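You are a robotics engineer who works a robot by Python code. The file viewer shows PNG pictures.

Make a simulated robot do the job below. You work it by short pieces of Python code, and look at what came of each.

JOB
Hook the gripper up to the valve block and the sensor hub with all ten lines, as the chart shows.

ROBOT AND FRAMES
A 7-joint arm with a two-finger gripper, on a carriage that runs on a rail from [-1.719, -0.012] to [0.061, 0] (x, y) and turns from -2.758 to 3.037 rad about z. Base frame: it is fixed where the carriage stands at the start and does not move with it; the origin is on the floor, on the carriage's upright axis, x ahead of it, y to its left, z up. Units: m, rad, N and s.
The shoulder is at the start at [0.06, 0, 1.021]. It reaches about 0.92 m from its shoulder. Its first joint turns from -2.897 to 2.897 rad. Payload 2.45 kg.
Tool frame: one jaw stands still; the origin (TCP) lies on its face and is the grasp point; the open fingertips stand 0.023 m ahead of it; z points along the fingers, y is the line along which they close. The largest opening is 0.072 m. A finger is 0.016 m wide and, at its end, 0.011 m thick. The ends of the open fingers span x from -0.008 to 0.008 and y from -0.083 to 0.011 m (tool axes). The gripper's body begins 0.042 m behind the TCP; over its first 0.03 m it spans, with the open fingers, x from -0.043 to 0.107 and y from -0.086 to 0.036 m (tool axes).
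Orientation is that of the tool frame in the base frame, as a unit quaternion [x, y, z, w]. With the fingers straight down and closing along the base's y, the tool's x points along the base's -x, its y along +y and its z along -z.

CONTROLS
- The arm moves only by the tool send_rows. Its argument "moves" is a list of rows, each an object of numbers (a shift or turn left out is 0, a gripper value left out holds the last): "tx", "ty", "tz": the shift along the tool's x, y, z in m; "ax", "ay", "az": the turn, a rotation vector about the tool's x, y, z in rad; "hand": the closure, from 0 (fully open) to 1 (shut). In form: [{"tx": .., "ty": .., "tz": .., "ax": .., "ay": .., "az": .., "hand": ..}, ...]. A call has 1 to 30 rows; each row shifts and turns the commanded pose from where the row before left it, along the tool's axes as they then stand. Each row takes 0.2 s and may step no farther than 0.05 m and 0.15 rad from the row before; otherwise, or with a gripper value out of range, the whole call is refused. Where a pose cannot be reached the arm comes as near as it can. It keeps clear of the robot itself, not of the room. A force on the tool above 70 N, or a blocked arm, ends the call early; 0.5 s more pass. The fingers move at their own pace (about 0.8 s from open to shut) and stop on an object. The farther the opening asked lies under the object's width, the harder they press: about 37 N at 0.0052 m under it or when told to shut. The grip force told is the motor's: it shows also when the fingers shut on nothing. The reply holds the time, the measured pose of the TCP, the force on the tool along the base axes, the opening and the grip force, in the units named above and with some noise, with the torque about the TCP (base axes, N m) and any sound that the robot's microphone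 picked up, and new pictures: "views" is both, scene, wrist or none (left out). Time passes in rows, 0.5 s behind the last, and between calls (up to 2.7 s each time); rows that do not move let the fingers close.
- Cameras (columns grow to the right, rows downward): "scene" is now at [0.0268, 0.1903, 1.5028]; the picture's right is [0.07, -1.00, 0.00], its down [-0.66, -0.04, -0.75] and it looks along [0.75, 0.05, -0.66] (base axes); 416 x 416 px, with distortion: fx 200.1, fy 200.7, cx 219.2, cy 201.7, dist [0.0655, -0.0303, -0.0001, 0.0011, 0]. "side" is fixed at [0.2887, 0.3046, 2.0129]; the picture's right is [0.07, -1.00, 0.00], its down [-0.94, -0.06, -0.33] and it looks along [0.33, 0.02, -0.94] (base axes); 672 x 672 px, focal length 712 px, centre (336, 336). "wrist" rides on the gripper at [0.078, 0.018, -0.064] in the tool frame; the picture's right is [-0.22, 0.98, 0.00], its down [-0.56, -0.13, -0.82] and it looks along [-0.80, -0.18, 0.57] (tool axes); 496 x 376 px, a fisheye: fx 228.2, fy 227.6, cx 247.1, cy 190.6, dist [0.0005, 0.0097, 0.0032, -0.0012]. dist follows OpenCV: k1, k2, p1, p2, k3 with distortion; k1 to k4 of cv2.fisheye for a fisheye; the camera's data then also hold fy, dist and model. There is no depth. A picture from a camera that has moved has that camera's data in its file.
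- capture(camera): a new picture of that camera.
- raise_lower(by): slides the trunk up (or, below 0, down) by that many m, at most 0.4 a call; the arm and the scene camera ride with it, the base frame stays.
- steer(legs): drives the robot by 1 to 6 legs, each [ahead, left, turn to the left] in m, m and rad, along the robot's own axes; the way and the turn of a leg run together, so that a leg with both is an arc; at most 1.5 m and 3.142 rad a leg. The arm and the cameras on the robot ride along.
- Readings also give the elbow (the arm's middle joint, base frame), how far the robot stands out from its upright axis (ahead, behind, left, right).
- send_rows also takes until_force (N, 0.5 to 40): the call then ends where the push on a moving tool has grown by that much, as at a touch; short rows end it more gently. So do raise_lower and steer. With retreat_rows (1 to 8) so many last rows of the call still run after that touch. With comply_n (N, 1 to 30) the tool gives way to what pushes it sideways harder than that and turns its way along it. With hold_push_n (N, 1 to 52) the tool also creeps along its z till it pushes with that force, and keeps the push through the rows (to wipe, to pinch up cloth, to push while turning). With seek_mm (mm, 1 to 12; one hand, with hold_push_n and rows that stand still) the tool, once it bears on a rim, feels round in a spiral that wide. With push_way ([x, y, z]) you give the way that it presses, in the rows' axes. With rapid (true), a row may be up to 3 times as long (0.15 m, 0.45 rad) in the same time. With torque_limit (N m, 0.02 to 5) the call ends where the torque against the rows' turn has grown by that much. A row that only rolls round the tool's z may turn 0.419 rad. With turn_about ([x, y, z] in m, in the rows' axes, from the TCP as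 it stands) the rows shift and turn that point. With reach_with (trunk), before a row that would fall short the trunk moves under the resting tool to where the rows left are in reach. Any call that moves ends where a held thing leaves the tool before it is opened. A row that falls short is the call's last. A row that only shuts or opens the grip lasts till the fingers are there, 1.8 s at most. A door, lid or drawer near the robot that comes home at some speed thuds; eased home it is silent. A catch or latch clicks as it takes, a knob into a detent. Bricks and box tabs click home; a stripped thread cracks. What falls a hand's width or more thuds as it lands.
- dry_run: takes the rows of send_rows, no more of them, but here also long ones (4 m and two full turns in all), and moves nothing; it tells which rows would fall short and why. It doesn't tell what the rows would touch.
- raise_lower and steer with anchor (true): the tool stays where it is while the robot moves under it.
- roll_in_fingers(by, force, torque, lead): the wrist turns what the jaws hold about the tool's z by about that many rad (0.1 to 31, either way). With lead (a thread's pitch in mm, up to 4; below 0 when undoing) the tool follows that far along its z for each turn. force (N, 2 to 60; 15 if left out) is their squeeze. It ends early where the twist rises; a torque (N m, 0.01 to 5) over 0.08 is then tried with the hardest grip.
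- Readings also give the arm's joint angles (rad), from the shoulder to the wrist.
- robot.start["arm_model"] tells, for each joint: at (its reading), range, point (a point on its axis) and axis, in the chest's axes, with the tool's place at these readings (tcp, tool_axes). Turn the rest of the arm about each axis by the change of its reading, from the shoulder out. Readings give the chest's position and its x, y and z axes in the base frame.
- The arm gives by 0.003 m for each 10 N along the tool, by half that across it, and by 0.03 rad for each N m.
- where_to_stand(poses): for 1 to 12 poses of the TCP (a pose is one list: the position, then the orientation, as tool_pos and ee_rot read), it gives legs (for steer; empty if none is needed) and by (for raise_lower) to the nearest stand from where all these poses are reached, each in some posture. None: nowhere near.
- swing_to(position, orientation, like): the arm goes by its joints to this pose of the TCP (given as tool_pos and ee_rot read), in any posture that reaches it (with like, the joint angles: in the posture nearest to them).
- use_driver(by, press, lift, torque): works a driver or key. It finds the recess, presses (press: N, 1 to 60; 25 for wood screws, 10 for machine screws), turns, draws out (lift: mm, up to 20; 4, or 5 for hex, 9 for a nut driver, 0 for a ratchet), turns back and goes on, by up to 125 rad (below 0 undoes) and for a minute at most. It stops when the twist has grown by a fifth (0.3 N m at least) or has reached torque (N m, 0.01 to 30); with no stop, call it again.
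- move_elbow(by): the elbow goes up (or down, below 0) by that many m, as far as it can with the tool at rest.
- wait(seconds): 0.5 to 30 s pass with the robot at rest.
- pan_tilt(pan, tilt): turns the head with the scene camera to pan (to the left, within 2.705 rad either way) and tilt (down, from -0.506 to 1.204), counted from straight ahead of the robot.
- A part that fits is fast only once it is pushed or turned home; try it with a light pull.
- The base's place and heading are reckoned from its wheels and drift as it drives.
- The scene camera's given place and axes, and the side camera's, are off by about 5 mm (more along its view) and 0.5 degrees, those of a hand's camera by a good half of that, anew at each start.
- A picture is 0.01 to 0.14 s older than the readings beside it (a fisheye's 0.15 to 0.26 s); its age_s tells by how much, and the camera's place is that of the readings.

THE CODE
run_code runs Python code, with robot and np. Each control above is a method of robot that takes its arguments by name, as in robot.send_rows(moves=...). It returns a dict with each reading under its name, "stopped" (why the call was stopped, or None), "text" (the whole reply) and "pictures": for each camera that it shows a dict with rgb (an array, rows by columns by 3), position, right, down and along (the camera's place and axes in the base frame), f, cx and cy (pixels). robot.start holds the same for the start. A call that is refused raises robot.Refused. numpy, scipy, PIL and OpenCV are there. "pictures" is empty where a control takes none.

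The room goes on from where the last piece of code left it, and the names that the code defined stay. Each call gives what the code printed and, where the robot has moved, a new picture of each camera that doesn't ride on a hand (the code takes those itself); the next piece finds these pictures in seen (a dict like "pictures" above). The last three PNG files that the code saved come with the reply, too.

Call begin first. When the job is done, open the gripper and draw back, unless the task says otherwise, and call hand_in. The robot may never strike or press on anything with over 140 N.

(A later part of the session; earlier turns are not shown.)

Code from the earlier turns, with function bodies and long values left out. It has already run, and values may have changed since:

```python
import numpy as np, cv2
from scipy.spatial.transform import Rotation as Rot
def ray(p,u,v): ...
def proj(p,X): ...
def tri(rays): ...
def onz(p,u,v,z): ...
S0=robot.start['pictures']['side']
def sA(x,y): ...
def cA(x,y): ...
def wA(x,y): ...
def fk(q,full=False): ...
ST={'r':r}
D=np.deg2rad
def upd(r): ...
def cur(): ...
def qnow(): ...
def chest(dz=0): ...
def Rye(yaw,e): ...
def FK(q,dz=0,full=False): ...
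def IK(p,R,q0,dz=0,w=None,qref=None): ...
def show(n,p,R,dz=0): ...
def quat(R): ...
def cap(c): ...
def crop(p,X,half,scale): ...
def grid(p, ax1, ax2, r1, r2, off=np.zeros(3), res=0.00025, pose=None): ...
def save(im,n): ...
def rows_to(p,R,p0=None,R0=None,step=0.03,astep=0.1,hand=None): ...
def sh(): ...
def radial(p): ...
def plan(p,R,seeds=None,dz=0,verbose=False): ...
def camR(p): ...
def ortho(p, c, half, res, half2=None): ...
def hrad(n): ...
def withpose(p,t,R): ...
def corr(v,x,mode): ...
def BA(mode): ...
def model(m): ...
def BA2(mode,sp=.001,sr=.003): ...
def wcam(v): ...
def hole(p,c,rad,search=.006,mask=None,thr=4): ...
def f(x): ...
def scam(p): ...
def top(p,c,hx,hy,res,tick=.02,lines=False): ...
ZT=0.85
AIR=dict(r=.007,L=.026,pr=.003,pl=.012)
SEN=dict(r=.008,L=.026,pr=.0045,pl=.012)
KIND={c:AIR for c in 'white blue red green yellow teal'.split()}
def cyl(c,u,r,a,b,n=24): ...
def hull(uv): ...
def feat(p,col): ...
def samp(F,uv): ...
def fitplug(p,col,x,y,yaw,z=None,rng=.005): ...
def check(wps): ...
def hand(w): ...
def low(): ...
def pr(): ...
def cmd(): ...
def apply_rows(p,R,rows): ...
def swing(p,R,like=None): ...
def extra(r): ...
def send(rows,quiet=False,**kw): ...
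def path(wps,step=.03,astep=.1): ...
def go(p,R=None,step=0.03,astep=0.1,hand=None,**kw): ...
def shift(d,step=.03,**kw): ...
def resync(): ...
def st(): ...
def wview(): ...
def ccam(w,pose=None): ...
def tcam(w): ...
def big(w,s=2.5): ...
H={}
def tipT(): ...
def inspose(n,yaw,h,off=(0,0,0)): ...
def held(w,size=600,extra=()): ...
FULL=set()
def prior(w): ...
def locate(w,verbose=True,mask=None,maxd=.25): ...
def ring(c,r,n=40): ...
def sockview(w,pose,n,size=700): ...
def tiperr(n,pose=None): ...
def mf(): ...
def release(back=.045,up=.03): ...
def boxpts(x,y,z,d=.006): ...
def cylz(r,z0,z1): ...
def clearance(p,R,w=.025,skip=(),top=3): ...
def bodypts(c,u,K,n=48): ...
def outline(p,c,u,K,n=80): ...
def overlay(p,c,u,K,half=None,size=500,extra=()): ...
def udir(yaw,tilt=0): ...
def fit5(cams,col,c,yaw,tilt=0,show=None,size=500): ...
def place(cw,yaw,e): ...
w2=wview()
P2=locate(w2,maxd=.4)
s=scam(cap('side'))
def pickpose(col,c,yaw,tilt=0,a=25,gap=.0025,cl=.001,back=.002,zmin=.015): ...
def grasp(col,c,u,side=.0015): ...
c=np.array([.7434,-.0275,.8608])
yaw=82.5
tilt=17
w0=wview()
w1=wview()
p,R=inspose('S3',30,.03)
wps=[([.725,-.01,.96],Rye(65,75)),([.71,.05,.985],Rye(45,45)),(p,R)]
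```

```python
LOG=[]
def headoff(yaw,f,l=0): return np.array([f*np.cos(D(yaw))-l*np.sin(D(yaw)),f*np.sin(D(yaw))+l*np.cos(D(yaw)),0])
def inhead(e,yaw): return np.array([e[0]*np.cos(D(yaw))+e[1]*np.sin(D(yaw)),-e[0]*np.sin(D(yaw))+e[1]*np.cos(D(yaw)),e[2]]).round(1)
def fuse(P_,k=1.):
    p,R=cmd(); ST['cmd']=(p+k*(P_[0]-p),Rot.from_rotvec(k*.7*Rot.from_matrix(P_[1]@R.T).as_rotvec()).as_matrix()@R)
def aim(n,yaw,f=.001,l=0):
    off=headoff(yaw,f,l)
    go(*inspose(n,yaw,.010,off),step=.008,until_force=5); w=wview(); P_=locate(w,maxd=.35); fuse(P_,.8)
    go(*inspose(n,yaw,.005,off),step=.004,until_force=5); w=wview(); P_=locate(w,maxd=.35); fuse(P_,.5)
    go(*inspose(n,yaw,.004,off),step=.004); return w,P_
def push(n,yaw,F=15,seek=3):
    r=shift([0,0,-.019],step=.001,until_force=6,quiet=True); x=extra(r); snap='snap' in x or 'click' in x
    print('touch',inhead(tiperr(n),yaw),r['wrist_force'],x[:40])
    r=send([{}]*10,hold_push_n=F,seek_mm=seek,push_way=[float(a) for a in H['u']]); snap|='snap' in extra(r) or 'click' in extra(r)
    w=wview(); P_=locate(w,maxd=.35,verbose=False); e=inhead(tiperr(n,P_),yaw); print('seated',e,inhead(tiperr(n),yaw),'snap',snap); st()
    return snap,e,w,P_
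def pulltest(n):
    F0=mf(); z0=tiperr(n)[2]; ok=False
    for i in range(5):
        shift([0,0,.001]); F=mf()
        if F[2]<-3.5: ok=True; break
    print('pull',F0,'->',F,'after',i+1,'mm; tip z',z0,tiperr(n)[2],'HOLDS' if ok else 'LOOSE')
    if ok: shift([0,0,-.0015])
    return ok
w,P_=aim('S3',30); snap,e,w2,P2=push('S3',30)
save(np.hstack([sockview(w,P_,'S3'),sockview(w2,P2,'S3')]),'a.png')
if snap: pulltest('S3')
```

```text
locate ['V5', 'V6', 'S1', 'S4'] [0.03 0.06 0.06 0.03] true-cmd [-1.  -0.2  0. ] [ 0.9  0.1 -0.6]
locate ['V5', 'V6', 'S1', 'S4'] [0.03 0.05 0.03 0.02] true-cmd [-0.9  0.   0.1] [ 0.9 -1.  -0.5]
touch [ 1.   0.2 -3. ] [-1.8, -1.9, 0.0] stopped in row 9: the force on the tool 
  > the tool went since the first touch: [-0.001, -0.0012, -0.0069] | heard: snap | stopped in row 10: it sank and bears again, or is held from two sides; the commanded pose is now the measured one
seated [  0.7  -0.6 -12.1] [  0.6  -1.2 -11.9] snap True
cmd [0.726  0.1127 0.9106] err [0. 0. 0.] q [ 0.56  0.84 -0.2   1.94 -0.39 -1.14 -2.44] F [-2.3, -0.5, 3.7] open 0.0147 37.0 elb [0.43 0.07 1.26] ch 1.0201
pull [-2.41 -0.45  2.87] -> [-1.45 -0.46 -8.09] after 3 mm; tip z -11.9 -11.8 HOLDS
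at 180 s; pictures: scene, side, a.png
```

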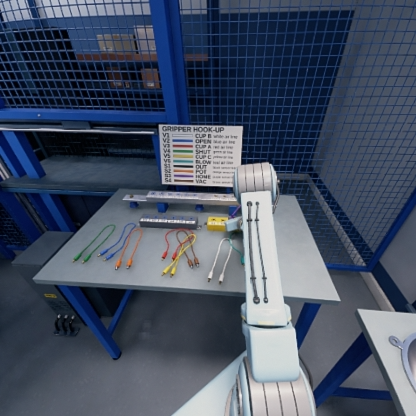

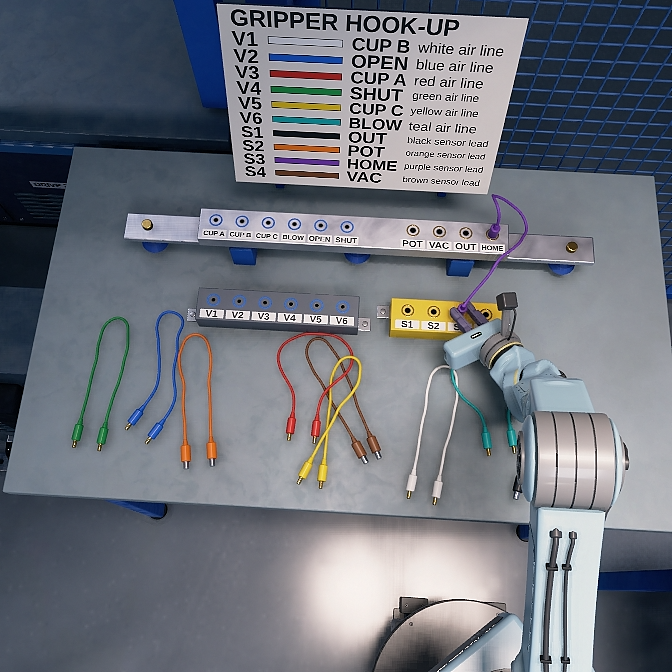

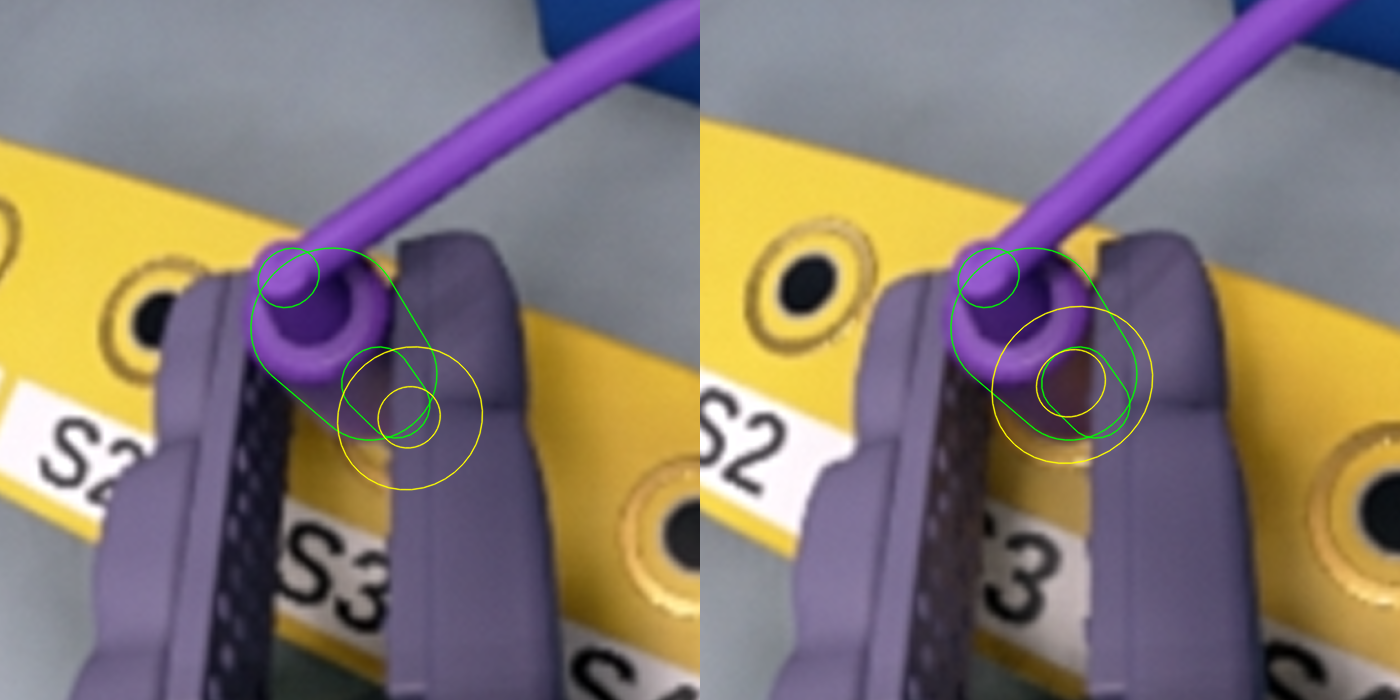

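```python
release(); FULL.add('S3'); st()
def grasp(col,c,u,side=.0015):
    K=KIND[col]; p,R=cmd()
    if side: go(p+R@[0,-side,0])
    r=send([{'hand':1.0}]); r=send([{},{}]); print('open',r['opening'],r['grip_force'],r['wrist_force'])
    p,R=cmd(); cT=R.T@(c-p); cT[1]=-K['r']; uT=R.T@u; a=np.rad2deg(np.arctan2(uT[2],-uT[0]))
    H.update(col=col,a=a,u=np.array([-np.cos(D(a)),0,np.sin(D(a))]),c=cT,K=K); print('held',cT,round(a,1))
wps=[([.62,.12,1.05],Rye(30,45)),([.50,.30,1.0],Rye(20,75)),([.47,.34,.94],Rye(10,75))]
if check(wps): send(path(wps)); st()
w=wview(); cam=ccam(w,prior(w))
for cm in (cam,scam(S0)):
    print(fitplug(cm,'yellow',.462,.368,-27),fitplug(cm,'yellow',.460,.341,-1))
save(np.hstack([top(cam,[.48,.35,.857],.07,.07,.0002,.01),top(scam(S0),[.48,.35,.857],.07,.07,.0002,.01)]),'a.png'); save(big(w,2),'b.png')
```

```text
cmd [0.6916 0.0889 0.959 ] err [-0.   0.4 -1.9] q [ 0.58  0.7  -0.24  2.07 -0.47 -1.14 -2.4 ] F [0.2, 0.0, 0.2] open 0.0224 0.0 elb [0.39 0.06 1.31] ch 1.0201
every row is in reach
cmd [0.47 0.34 0.94] err [ 0.   1.  -1.7] q [-0.66  0.63 -0.81  2.07 -2.28 -0.55  0.04] F [-0.3, 0.1, 0.0] open 0.0224 0.1 elb [0.19 0.29 1.33] ch 1.0209
(array([0.4602, 0.3687, 0.857 ]), np.float64(-23.704993355267128), np.float64(0.3698645844784596)) (array([0.4576, 0.3406, 0.857 ]), np.float64(0.17311404708953299), np.float64(0.20855126454021883))
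(array([0.4586, 0.3696, 0.857 ]), np.float64(-23.15099672095875), np.float64(0.27455679391801724)) (array([0.4555, 0.3413, 0.857 ]), np.float64(-2.769440375403037), np.float64(0.29110376675773864))
at 188 s; pictures: scene, side, a.png, b.png
```

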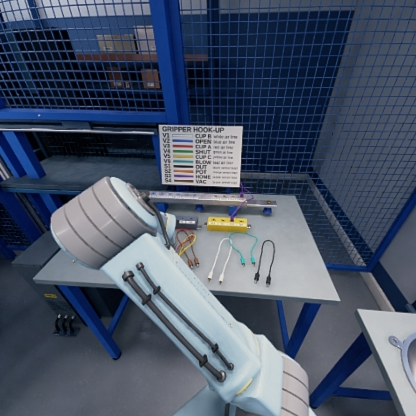

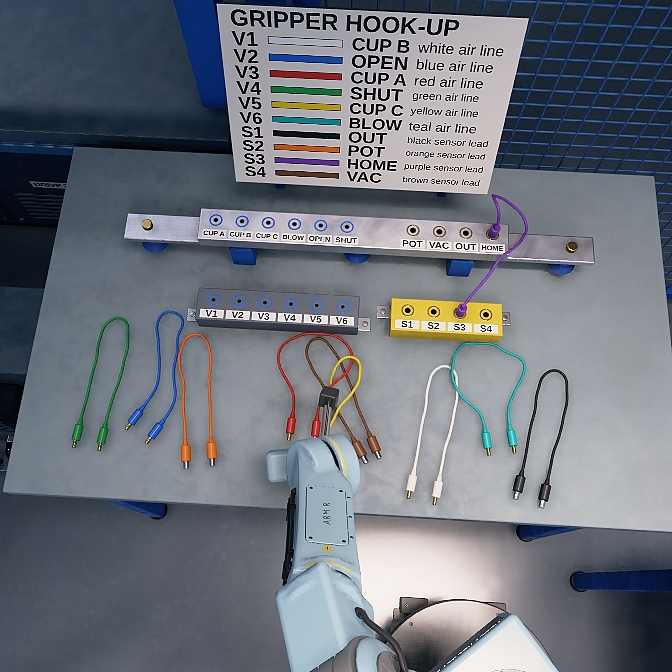

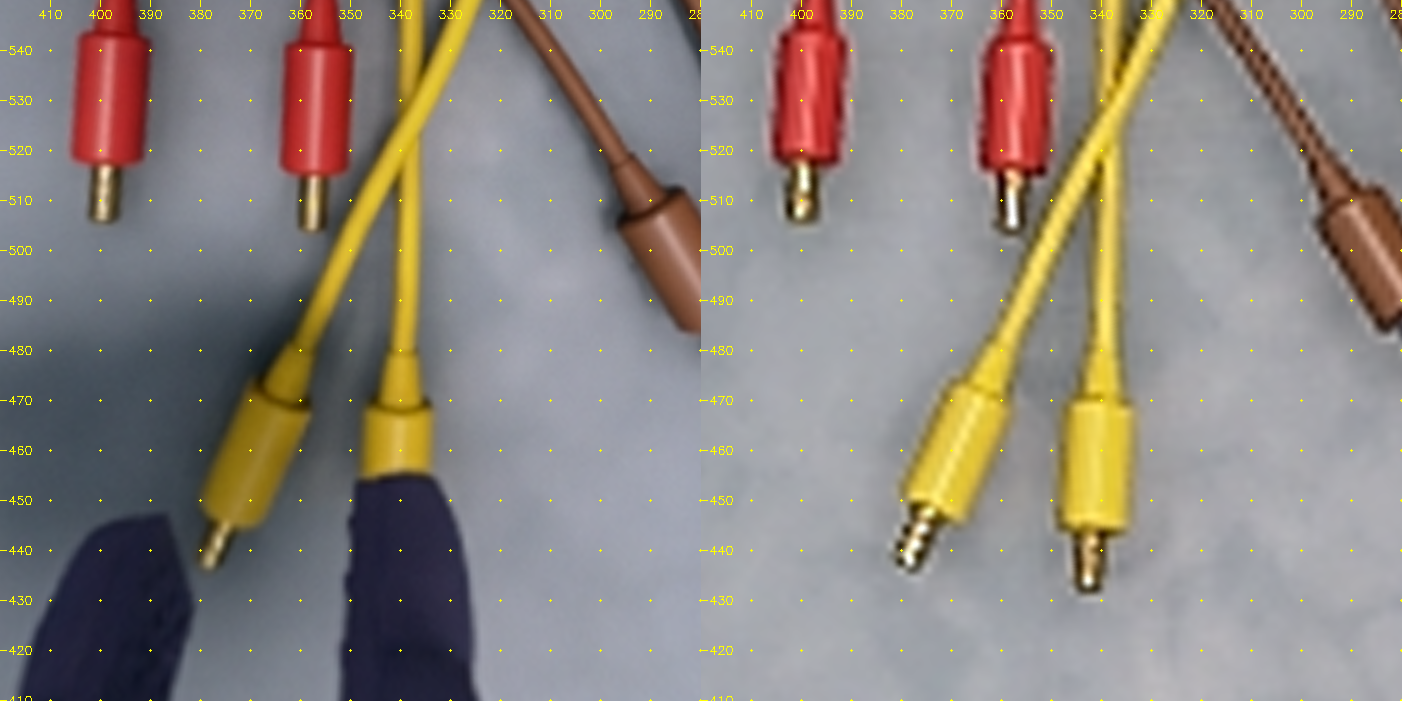

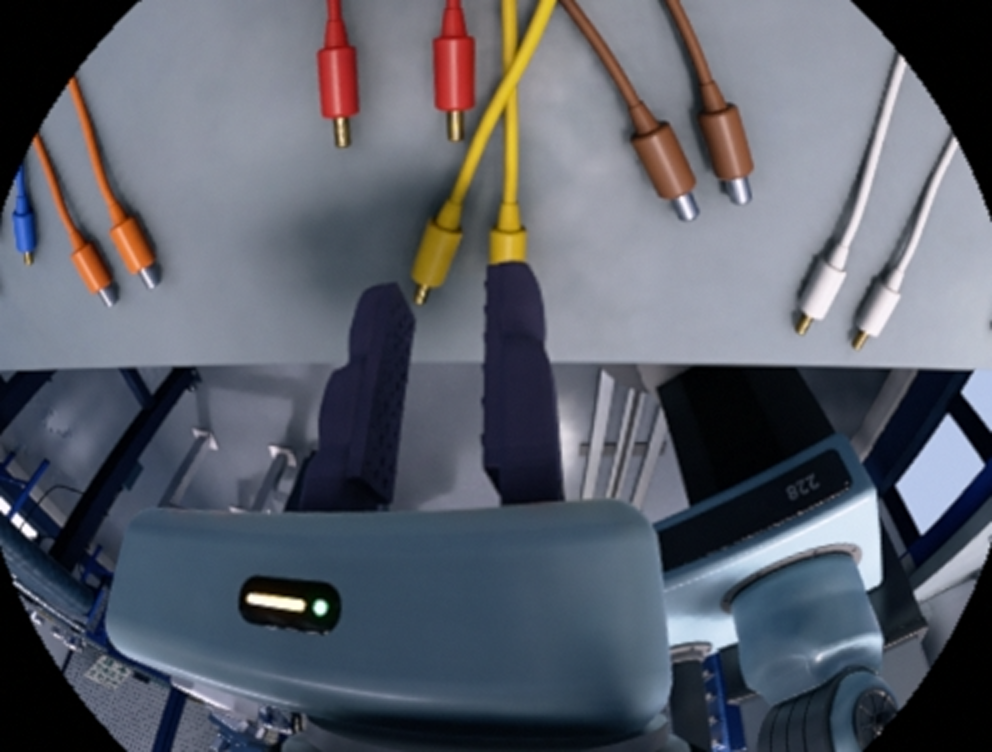

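```python
def prepick(col,c,yaw,tilt=0,a=25,w=None,h=.03,via=None):
    K=KIND[col]; w=w or 2*K['r']+.008
    p,R=pickpose(col,c,yaw,tilt,a=a); print('clear',clearance(p,R,w))
    wps=(via or [])+[(p+[0,0,h+.03],R),(p+[0,0,h],R)]
    if not check(wps): raise RuntimeError('reach')
    rows=path(wps)
    for x in rows: x['hand']=hand(w)
    send(rows); resync(); v=wview(); st(); return v
def refit(v,col,c,yaw,tilt=0):
    cam=ccam(v); c2,yw,s=fitplug(cam,col,c[0],c[1],yaw,z=c[2],rng=.002); print('refit',((c2-c)*1e3).round(1),round(yw,1),round(s,3)); return c2,yw
col='yellow'; c=np.array([.459,.3692,.857]); yaw=-23.5
v=prepick(col,c,yaw); c2,yw=refit(v,col,c,yaw)
p,R=pickpose(col,c,yaw,gap=.002); u=udir(yaw)
go(p+u*.02+[0,0,.02]); r=go(p+u*.02+[0,0,.0005],step=.003,until_force=4)
if not r['stopped']: r=go(p,step=.002,until_force=4)
st(); v2=wview()
save(np.hstack([overlay(ccam(x),c,u,AIR,size=700) for x in (v,v2)]),'a.png')
```

```text
clear [(37.3, 'cam', 'table'), (55.0, 'housing', 'table'), (77.2, 'motor', 'table')]
every row is in reach
cmd [0.4648 0.3563 0.9052] err [ 0.2  0.2 -0.2] q [-0.31  0.79 -0.6   1.79 -1.92 -1.37  0.74] F [0.3, -0.5, 0.2] open 0.0224 0.1 elb [0.29 0.29 1.28] ch 1.0208
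refit [0.1 0.5 0. ] -24.1 0.387
cmd [0.465  0.3568 0.8752] err [ 0.7 -0.1  0.3] q [-0.29  0.85 -0.58  1.79 -1.89 -1.32  0.68] F [-0.1, 0.8, -0.9] open 0.0224 0.1 elb [0.3  0.29 1.27] ch 1.0208
at 198 s; pictures: scene, side, a.png
```

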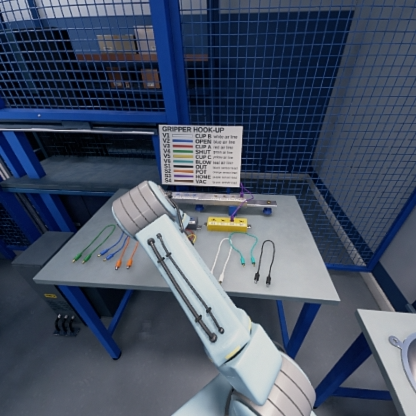

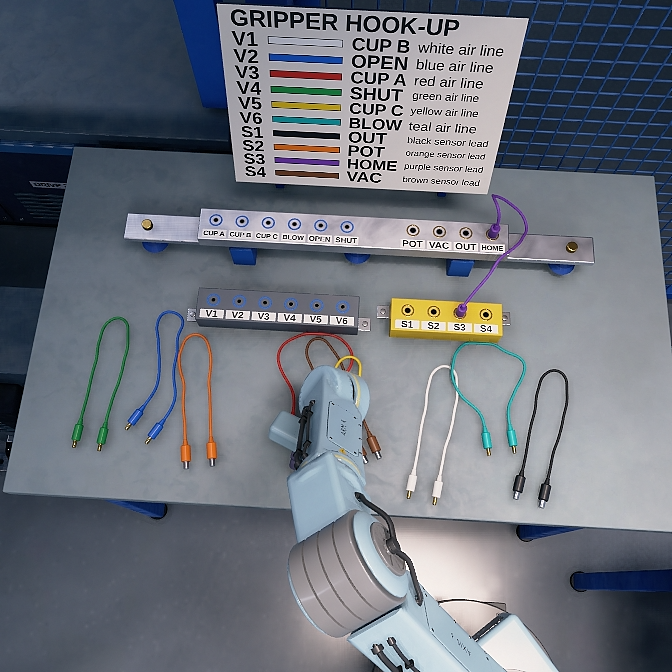

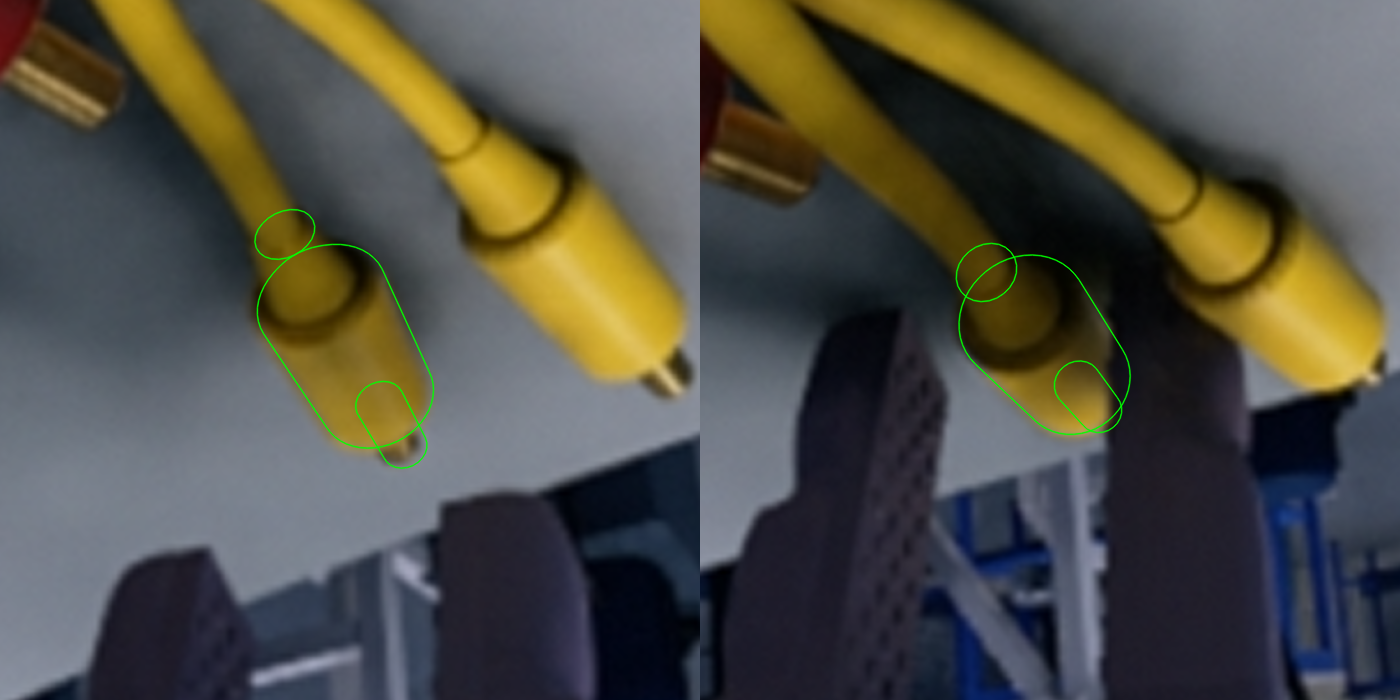

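```python
grasp(col,c+[0,.0003,0],u); shift([0,0,.03],step=.01); w1=wview()
p,R=inspose('V5',0,.03); print(clearance(*inspose('V5',0,-.012),w=.014))
wps=[([.54,.345,.96],Rye(-15,85)),([.65,.35,.975],Rye(-5,50)),(p,R)]
if check(wps):
    send(path(wps,.02,.08)); st(); w=wview(); P_=locate(w,maxd=.35); print(tiperr('V5',P_))
    save(np.hstack([held(w1,752),sockview(w,P_,'V5',752)]),'a.png'); save(big(w,2),'b.png')
```

```text
open 0.0127 37.4 [-0.1, 0.4, 0.0]
held [-0.0019 -0.007   0.021 ] 25.0
[(6.6, 'fix', 'valve'), (6.6, 'mov', 'valve'), (37.6, 'housing', 'valve')]
every row is in reach
cmd [0.7144 0.3628 0.9556] err [0.3 1.4 0.4] q [-0.42  0.98 -0.76  1.66 -2.48  0.31  0.02] F [-0.8, 0.0, 0.4] open 0.0127 37.3 elb [0.29 0.34 1.22] ch 1.0208
locate ['V1', 'V2', 'V3', 'S1', 'S2', 'CUPA', 'CUPB', 'CUPC', 'BLOW'] [0.12 0.03 0.07 0.04 0.06 0.06 0.08 0.15 0.19] true-cmd [-0.2  0.7  0.1] [2.1 1.4 3.5]
[-0.2  0.8 30. ]
at 206 s; pictures: scene, side, a.png, b.png
```

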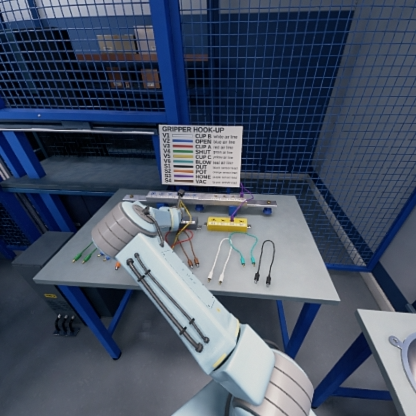

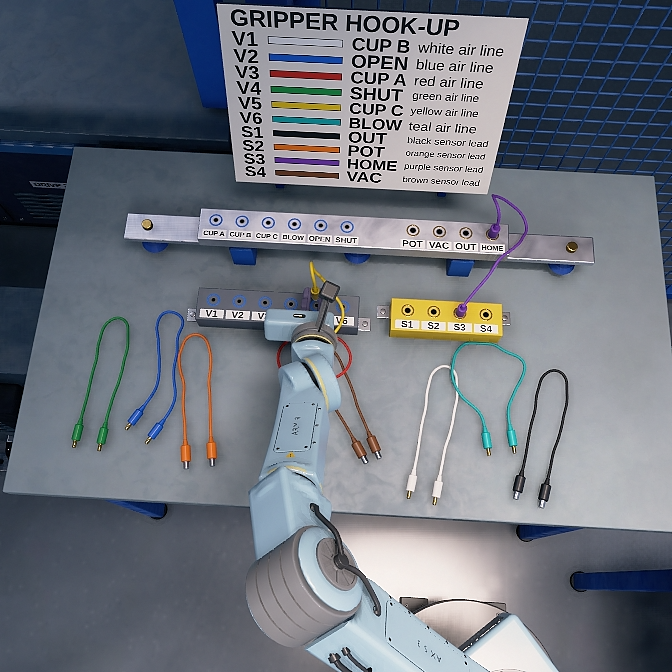

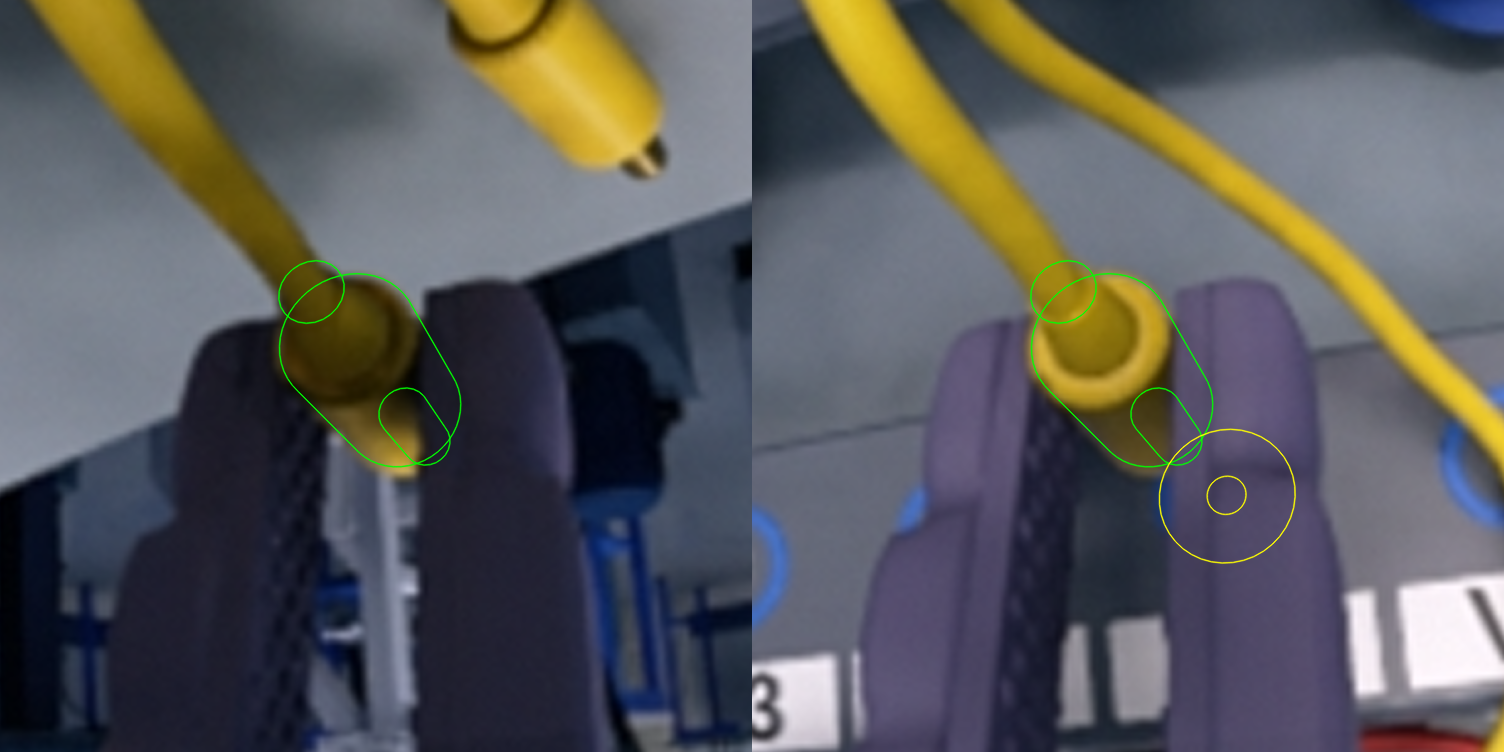

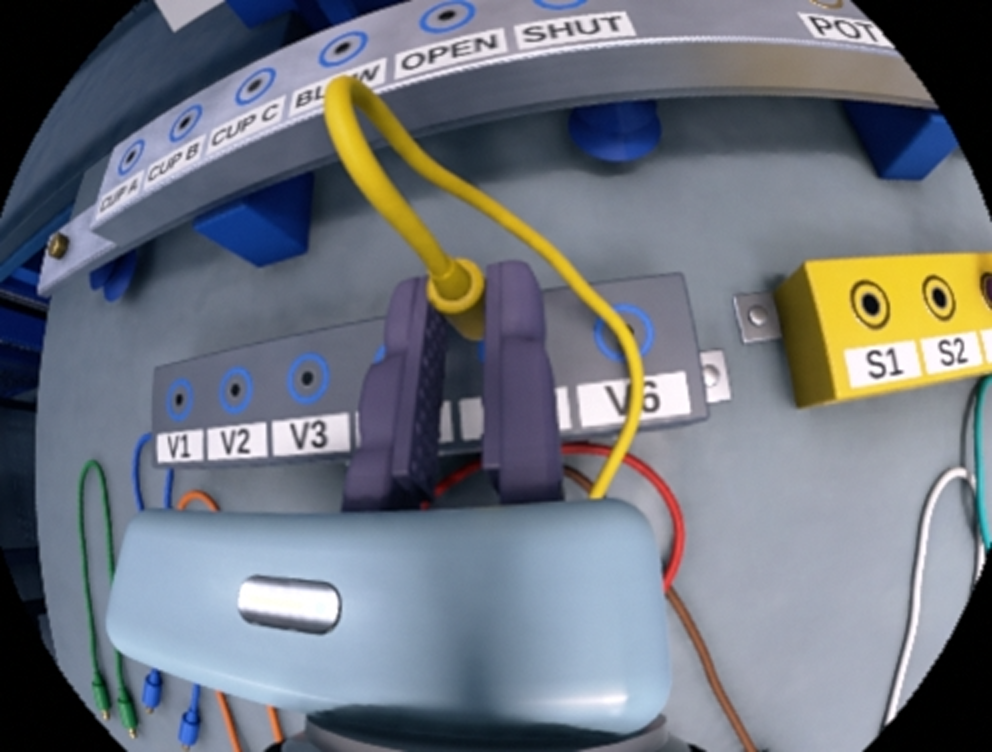

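```python
def plug(n,yaw,f=.001,l=0,F=15,rel=True):
    w,P_=aim(n,yaw,f,l); snap,e,w2,P2=push(n,yaw,F)
    save(np.hstack([sockview(w,P_,n,600),sockview(w2,P2,n,600)]),'a.png')
    ok=snap and pulltest(n); LOG.append((n,H['col'],snap,ok,e))
    if ok:
        FULL.add(n)
        if rel: release(); st()
    return ok
if plug('V5',0,f=.0015):
    go([.62,.36,1.02],Rye(5,45)); w=wview(); st(); save(big(w,2.5),'b.png')
```

```text
locate ['V1', 'V2', 'V3', 'S1', 'CUPA', 'CUPB', 'CUPC'] [0.13 0.1  0.14 0.03 0.13 0.07 0.11] true-cmd [-0.4  1.2  0. ] [2.3 1.3 3.5]
locate ['V1', 'V2', 'V3', 'S1', 'CUPA', 'CUPB', 'CUPC'] [0.14 0.06 0.2  0.05 0.15 0.15 0.04] true-cmd [-0.1 -1.7  0.1] [ 1.5  0.4 -5.4]
touch [ 1.  -0.7 -7.1] [0.6, 1.6, 0.3] stopped in row 14: the force on the tool
  > the tool went since the first touch: [-0.0001, -0.0007, -0.006] | heard: snap | stopped in row 10: it sank and bears again, or is held from two sides; the commanded pose is now the measured one
seated [  1.5   0.1 -12.7] [  1.6  -0.7 -13.2] snap True
cmd [0.7155 0.3608 0.9119] err [0. 0. 0.] q [-0.37  1.04 -0.69  1.66 -2.53  0.44  0.07] F [-3.6, 0.6, 3.6] open 0.0127 37.5 elb [0.31 0.35 1.2 ] ch 1.0215
pull [-2.39 -0.36  2.82] -> [-2.69 -1.01 -7.34] after 3 mm; tip z -13.2 -13.1 HOLDS
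cmd [0.6744 0.3573 0.9617] err [ 1.5  2.6 -0.4] q [-0.47  0.91 -0.73  1.8  -2.5   0.43  0.01] F [-0.2, -0.7, 0.3] open 0.0218 0.0 elb [0.26 0.34 1.25] ch 1.0215
cmd [0.62 0.36 1.02] err [-1.1  1.1  0.1] q [-0.6   0.72 -0.91  1.82 -2.36 -0.19 -0.  ] F [0.3, -1.0, 0.2] open 0.0218 0.1 elb [0.22 0.3  1.31] ch 1.0215
at 238 s; pictures: scene, side, a.png, b.png
```

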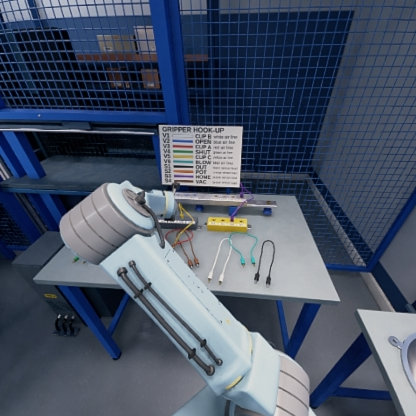

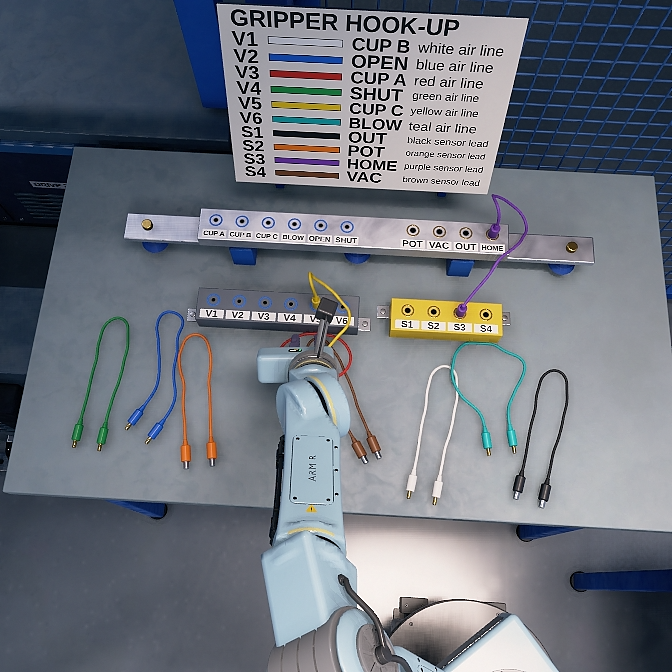

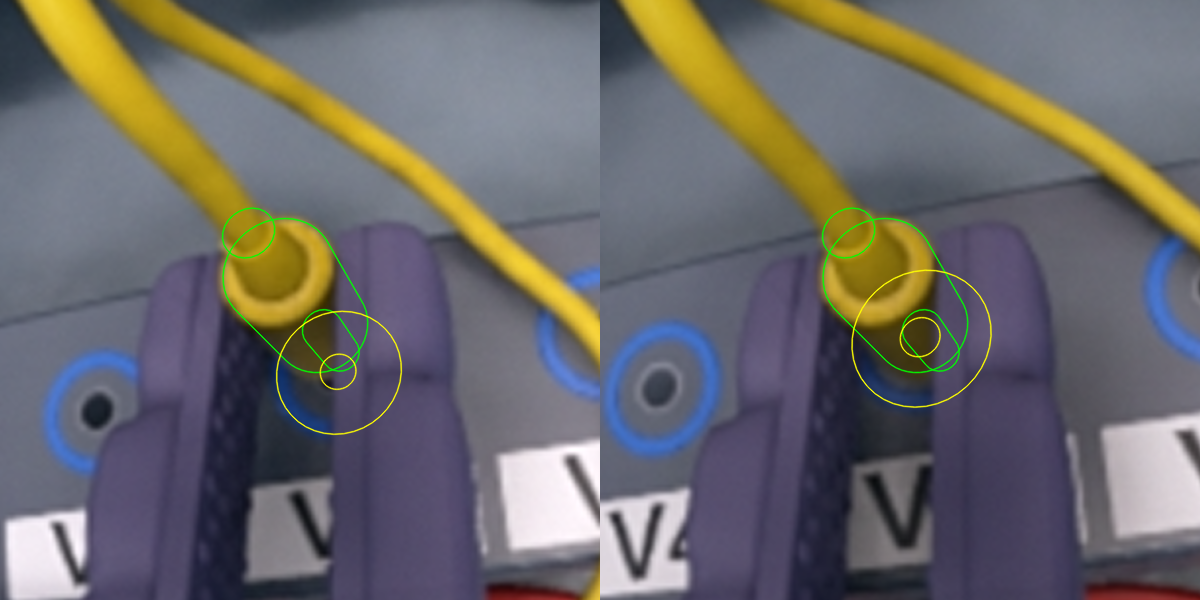

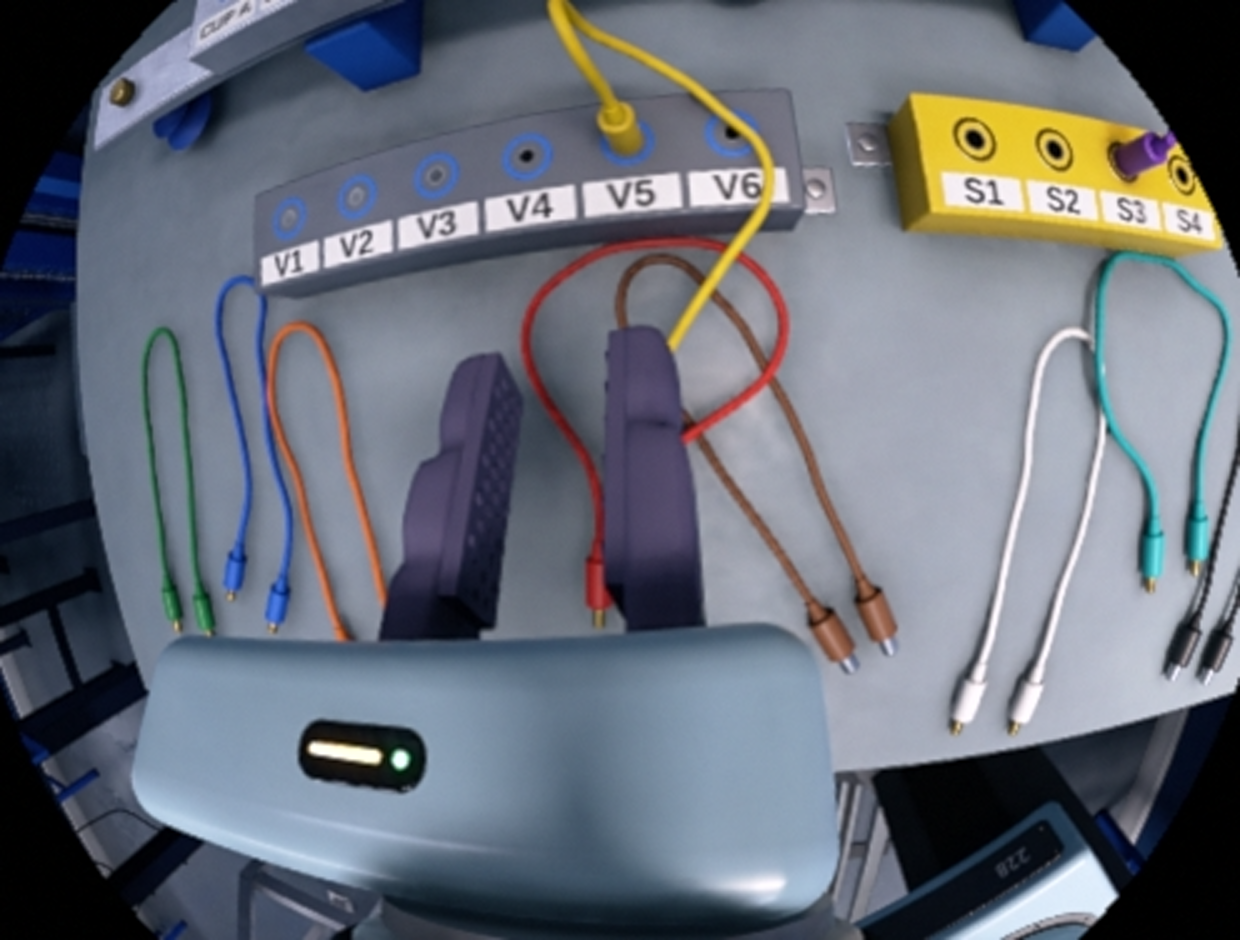

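```python
go([.58,.44,.97],Rye(15,45)); w=wview(); Pw=locate(w,maxd=.35); s=scam(cap('side')); st()
save(np.hstack([top(ccam(w,Pw),[.6,.35,.857],.11,.09,.00025,.01),top(s,[.6,.35,.857],.11,.09,.00025,.01)]),'a.png'); save(big(w,2.5),'b.png')
```

```text
locate [] [] true-cmd [ 2.3  1.1 -0.2] [-1.8  0.2  0.8]
cmd [0.58 0.44 0.97] err [1.8 0.9 0. ] q [-0.6   0.76 -0.71  1.8  -2.35 -0.05 -0.12] F [0.0, 0.9, -0.3] open 0.0218 0.0 elb [0.21 0.32 1.3 ] ch 1.0214
at 240 s; pictures: scene, side, a.png, b.png
```

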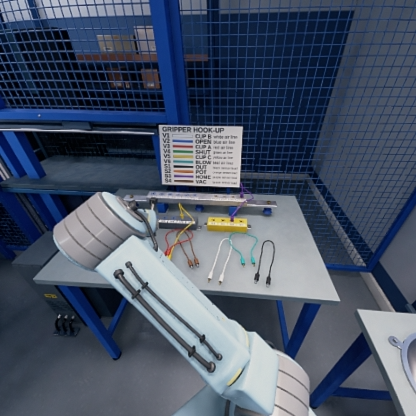

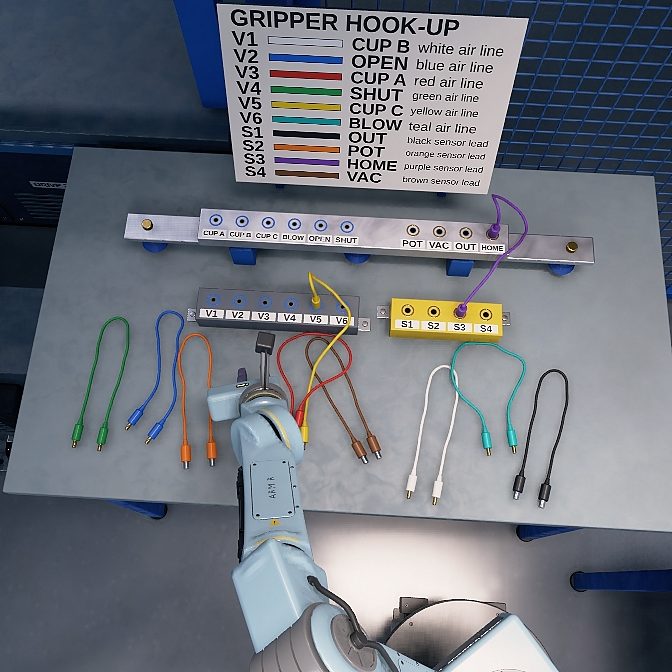

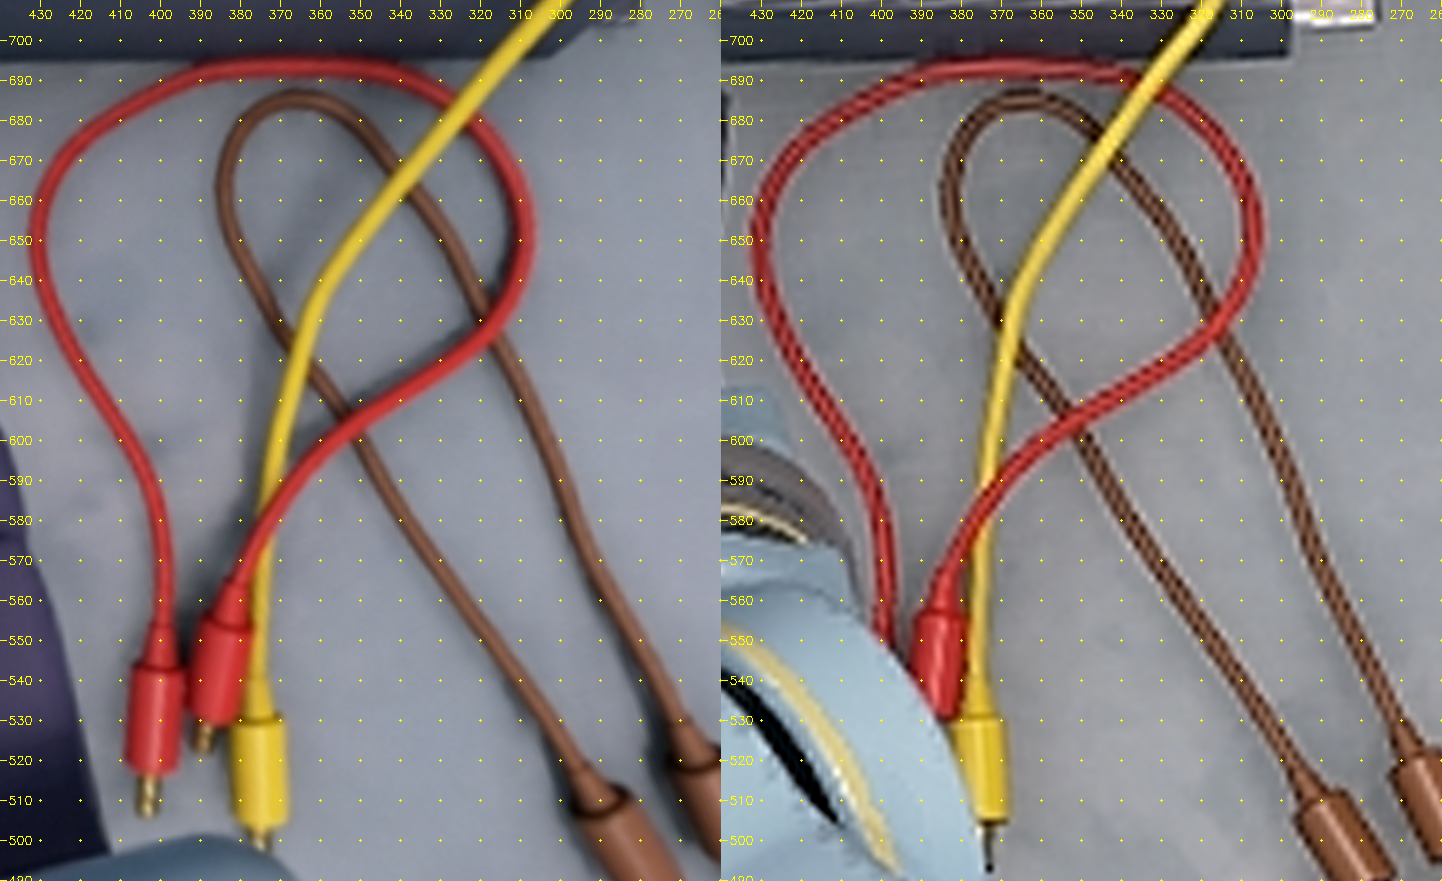

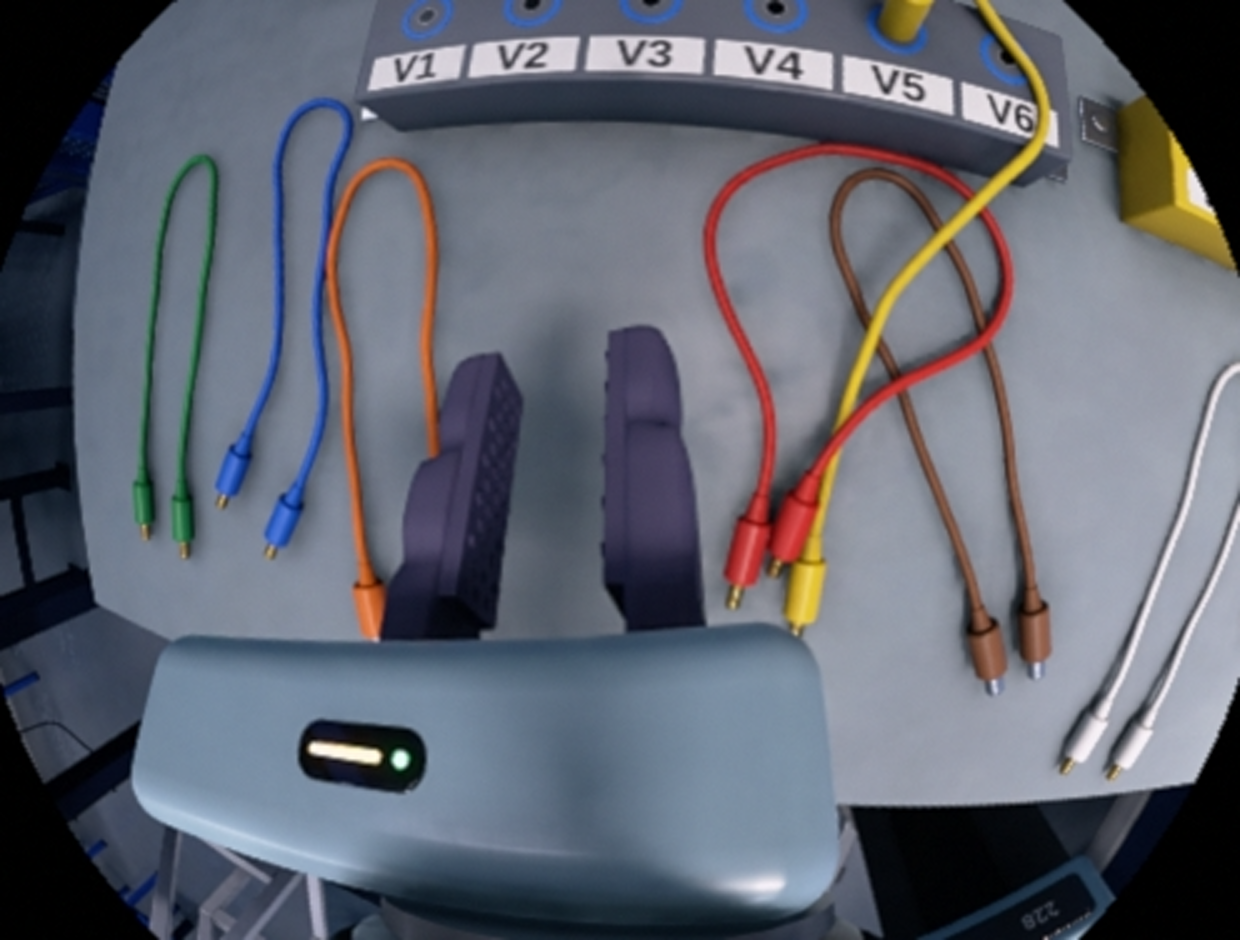

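```python
def cablepose(x,y,yaw,gap=.0055,cl=.0015,e=90):
    R=Rye(yaw,e); return np.array([x,y,ZT+cl])-R@np.array([0,-gap,.023]),R
p,R=cablepose(.6105,.3395,-62); print(clearance(p,R,.012))
wps=[([.60,.36,.98],Rye(-25,75)),(p+[0,0,.04],R)]
if check(wps):
    rows=path(wps)
    for x in rows: x['hand']=hand(.012)
    send(rows); resync(); go(p,step=.003,until_force=4); st(); w0=wview()
    go(p+R@[0,-.0025,0]); send([{'hand':1.}]); st()
    shift([-.005,0,.04],step=.01); w1=wview()
    shift([-.015,0,.045],step=.01); w2=wview(); st()
    save(np.hstack([big(x,1.3) for x in (w0,w1,w2)]),'a.png')
    sc=seen and cap('scene'); save(crop(sc,np.array([.57,.35,.88]),45,9)[0],'b.png')
```

```text
[(30.0, 'housing', 'valve'), (41.0, 'housing', 'V5'), (65.4, 'mov', 'valve')]
every row is in reach
  off by [ 0.3562  4.3821 -1.8   ] 0.004393611328970189
cmd [0.6056 0.3369 0.8745] err [ 0.3 -0.5 -0.9] q [-0.34  1.04 -0.86  1.52 -1.94 -1.18  1.33] F [-0.1, 1.1, 0.5] open 0.0126 0.1 elb [0.32 0.33 1.2 ] ch 1.0213
cmd [0.6079 0.3381 0.8745] err [-1.   1.4 -1.8] q [-0.33  1.04 -0.86  1.51 -1.95 -1.19  1.33] F [-0.5, -0.5, -0.3] open 0.0037 36.7 elb [0.32 0.33 1.21] ch 1.0213
cmd [0.5879 0.3381 0.9595] err [-0.1  0.  -1. ] q [-0.4   0.89 -0.92  1.53 -2.01 -1.31  1.44] F [-0.9, 0.6, 0.3] open 0.0037 36.7 elb [0.28 0.32 1.26] ch 1.0213
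at 254 s; pictures: scene, side, a.png, b.png
```

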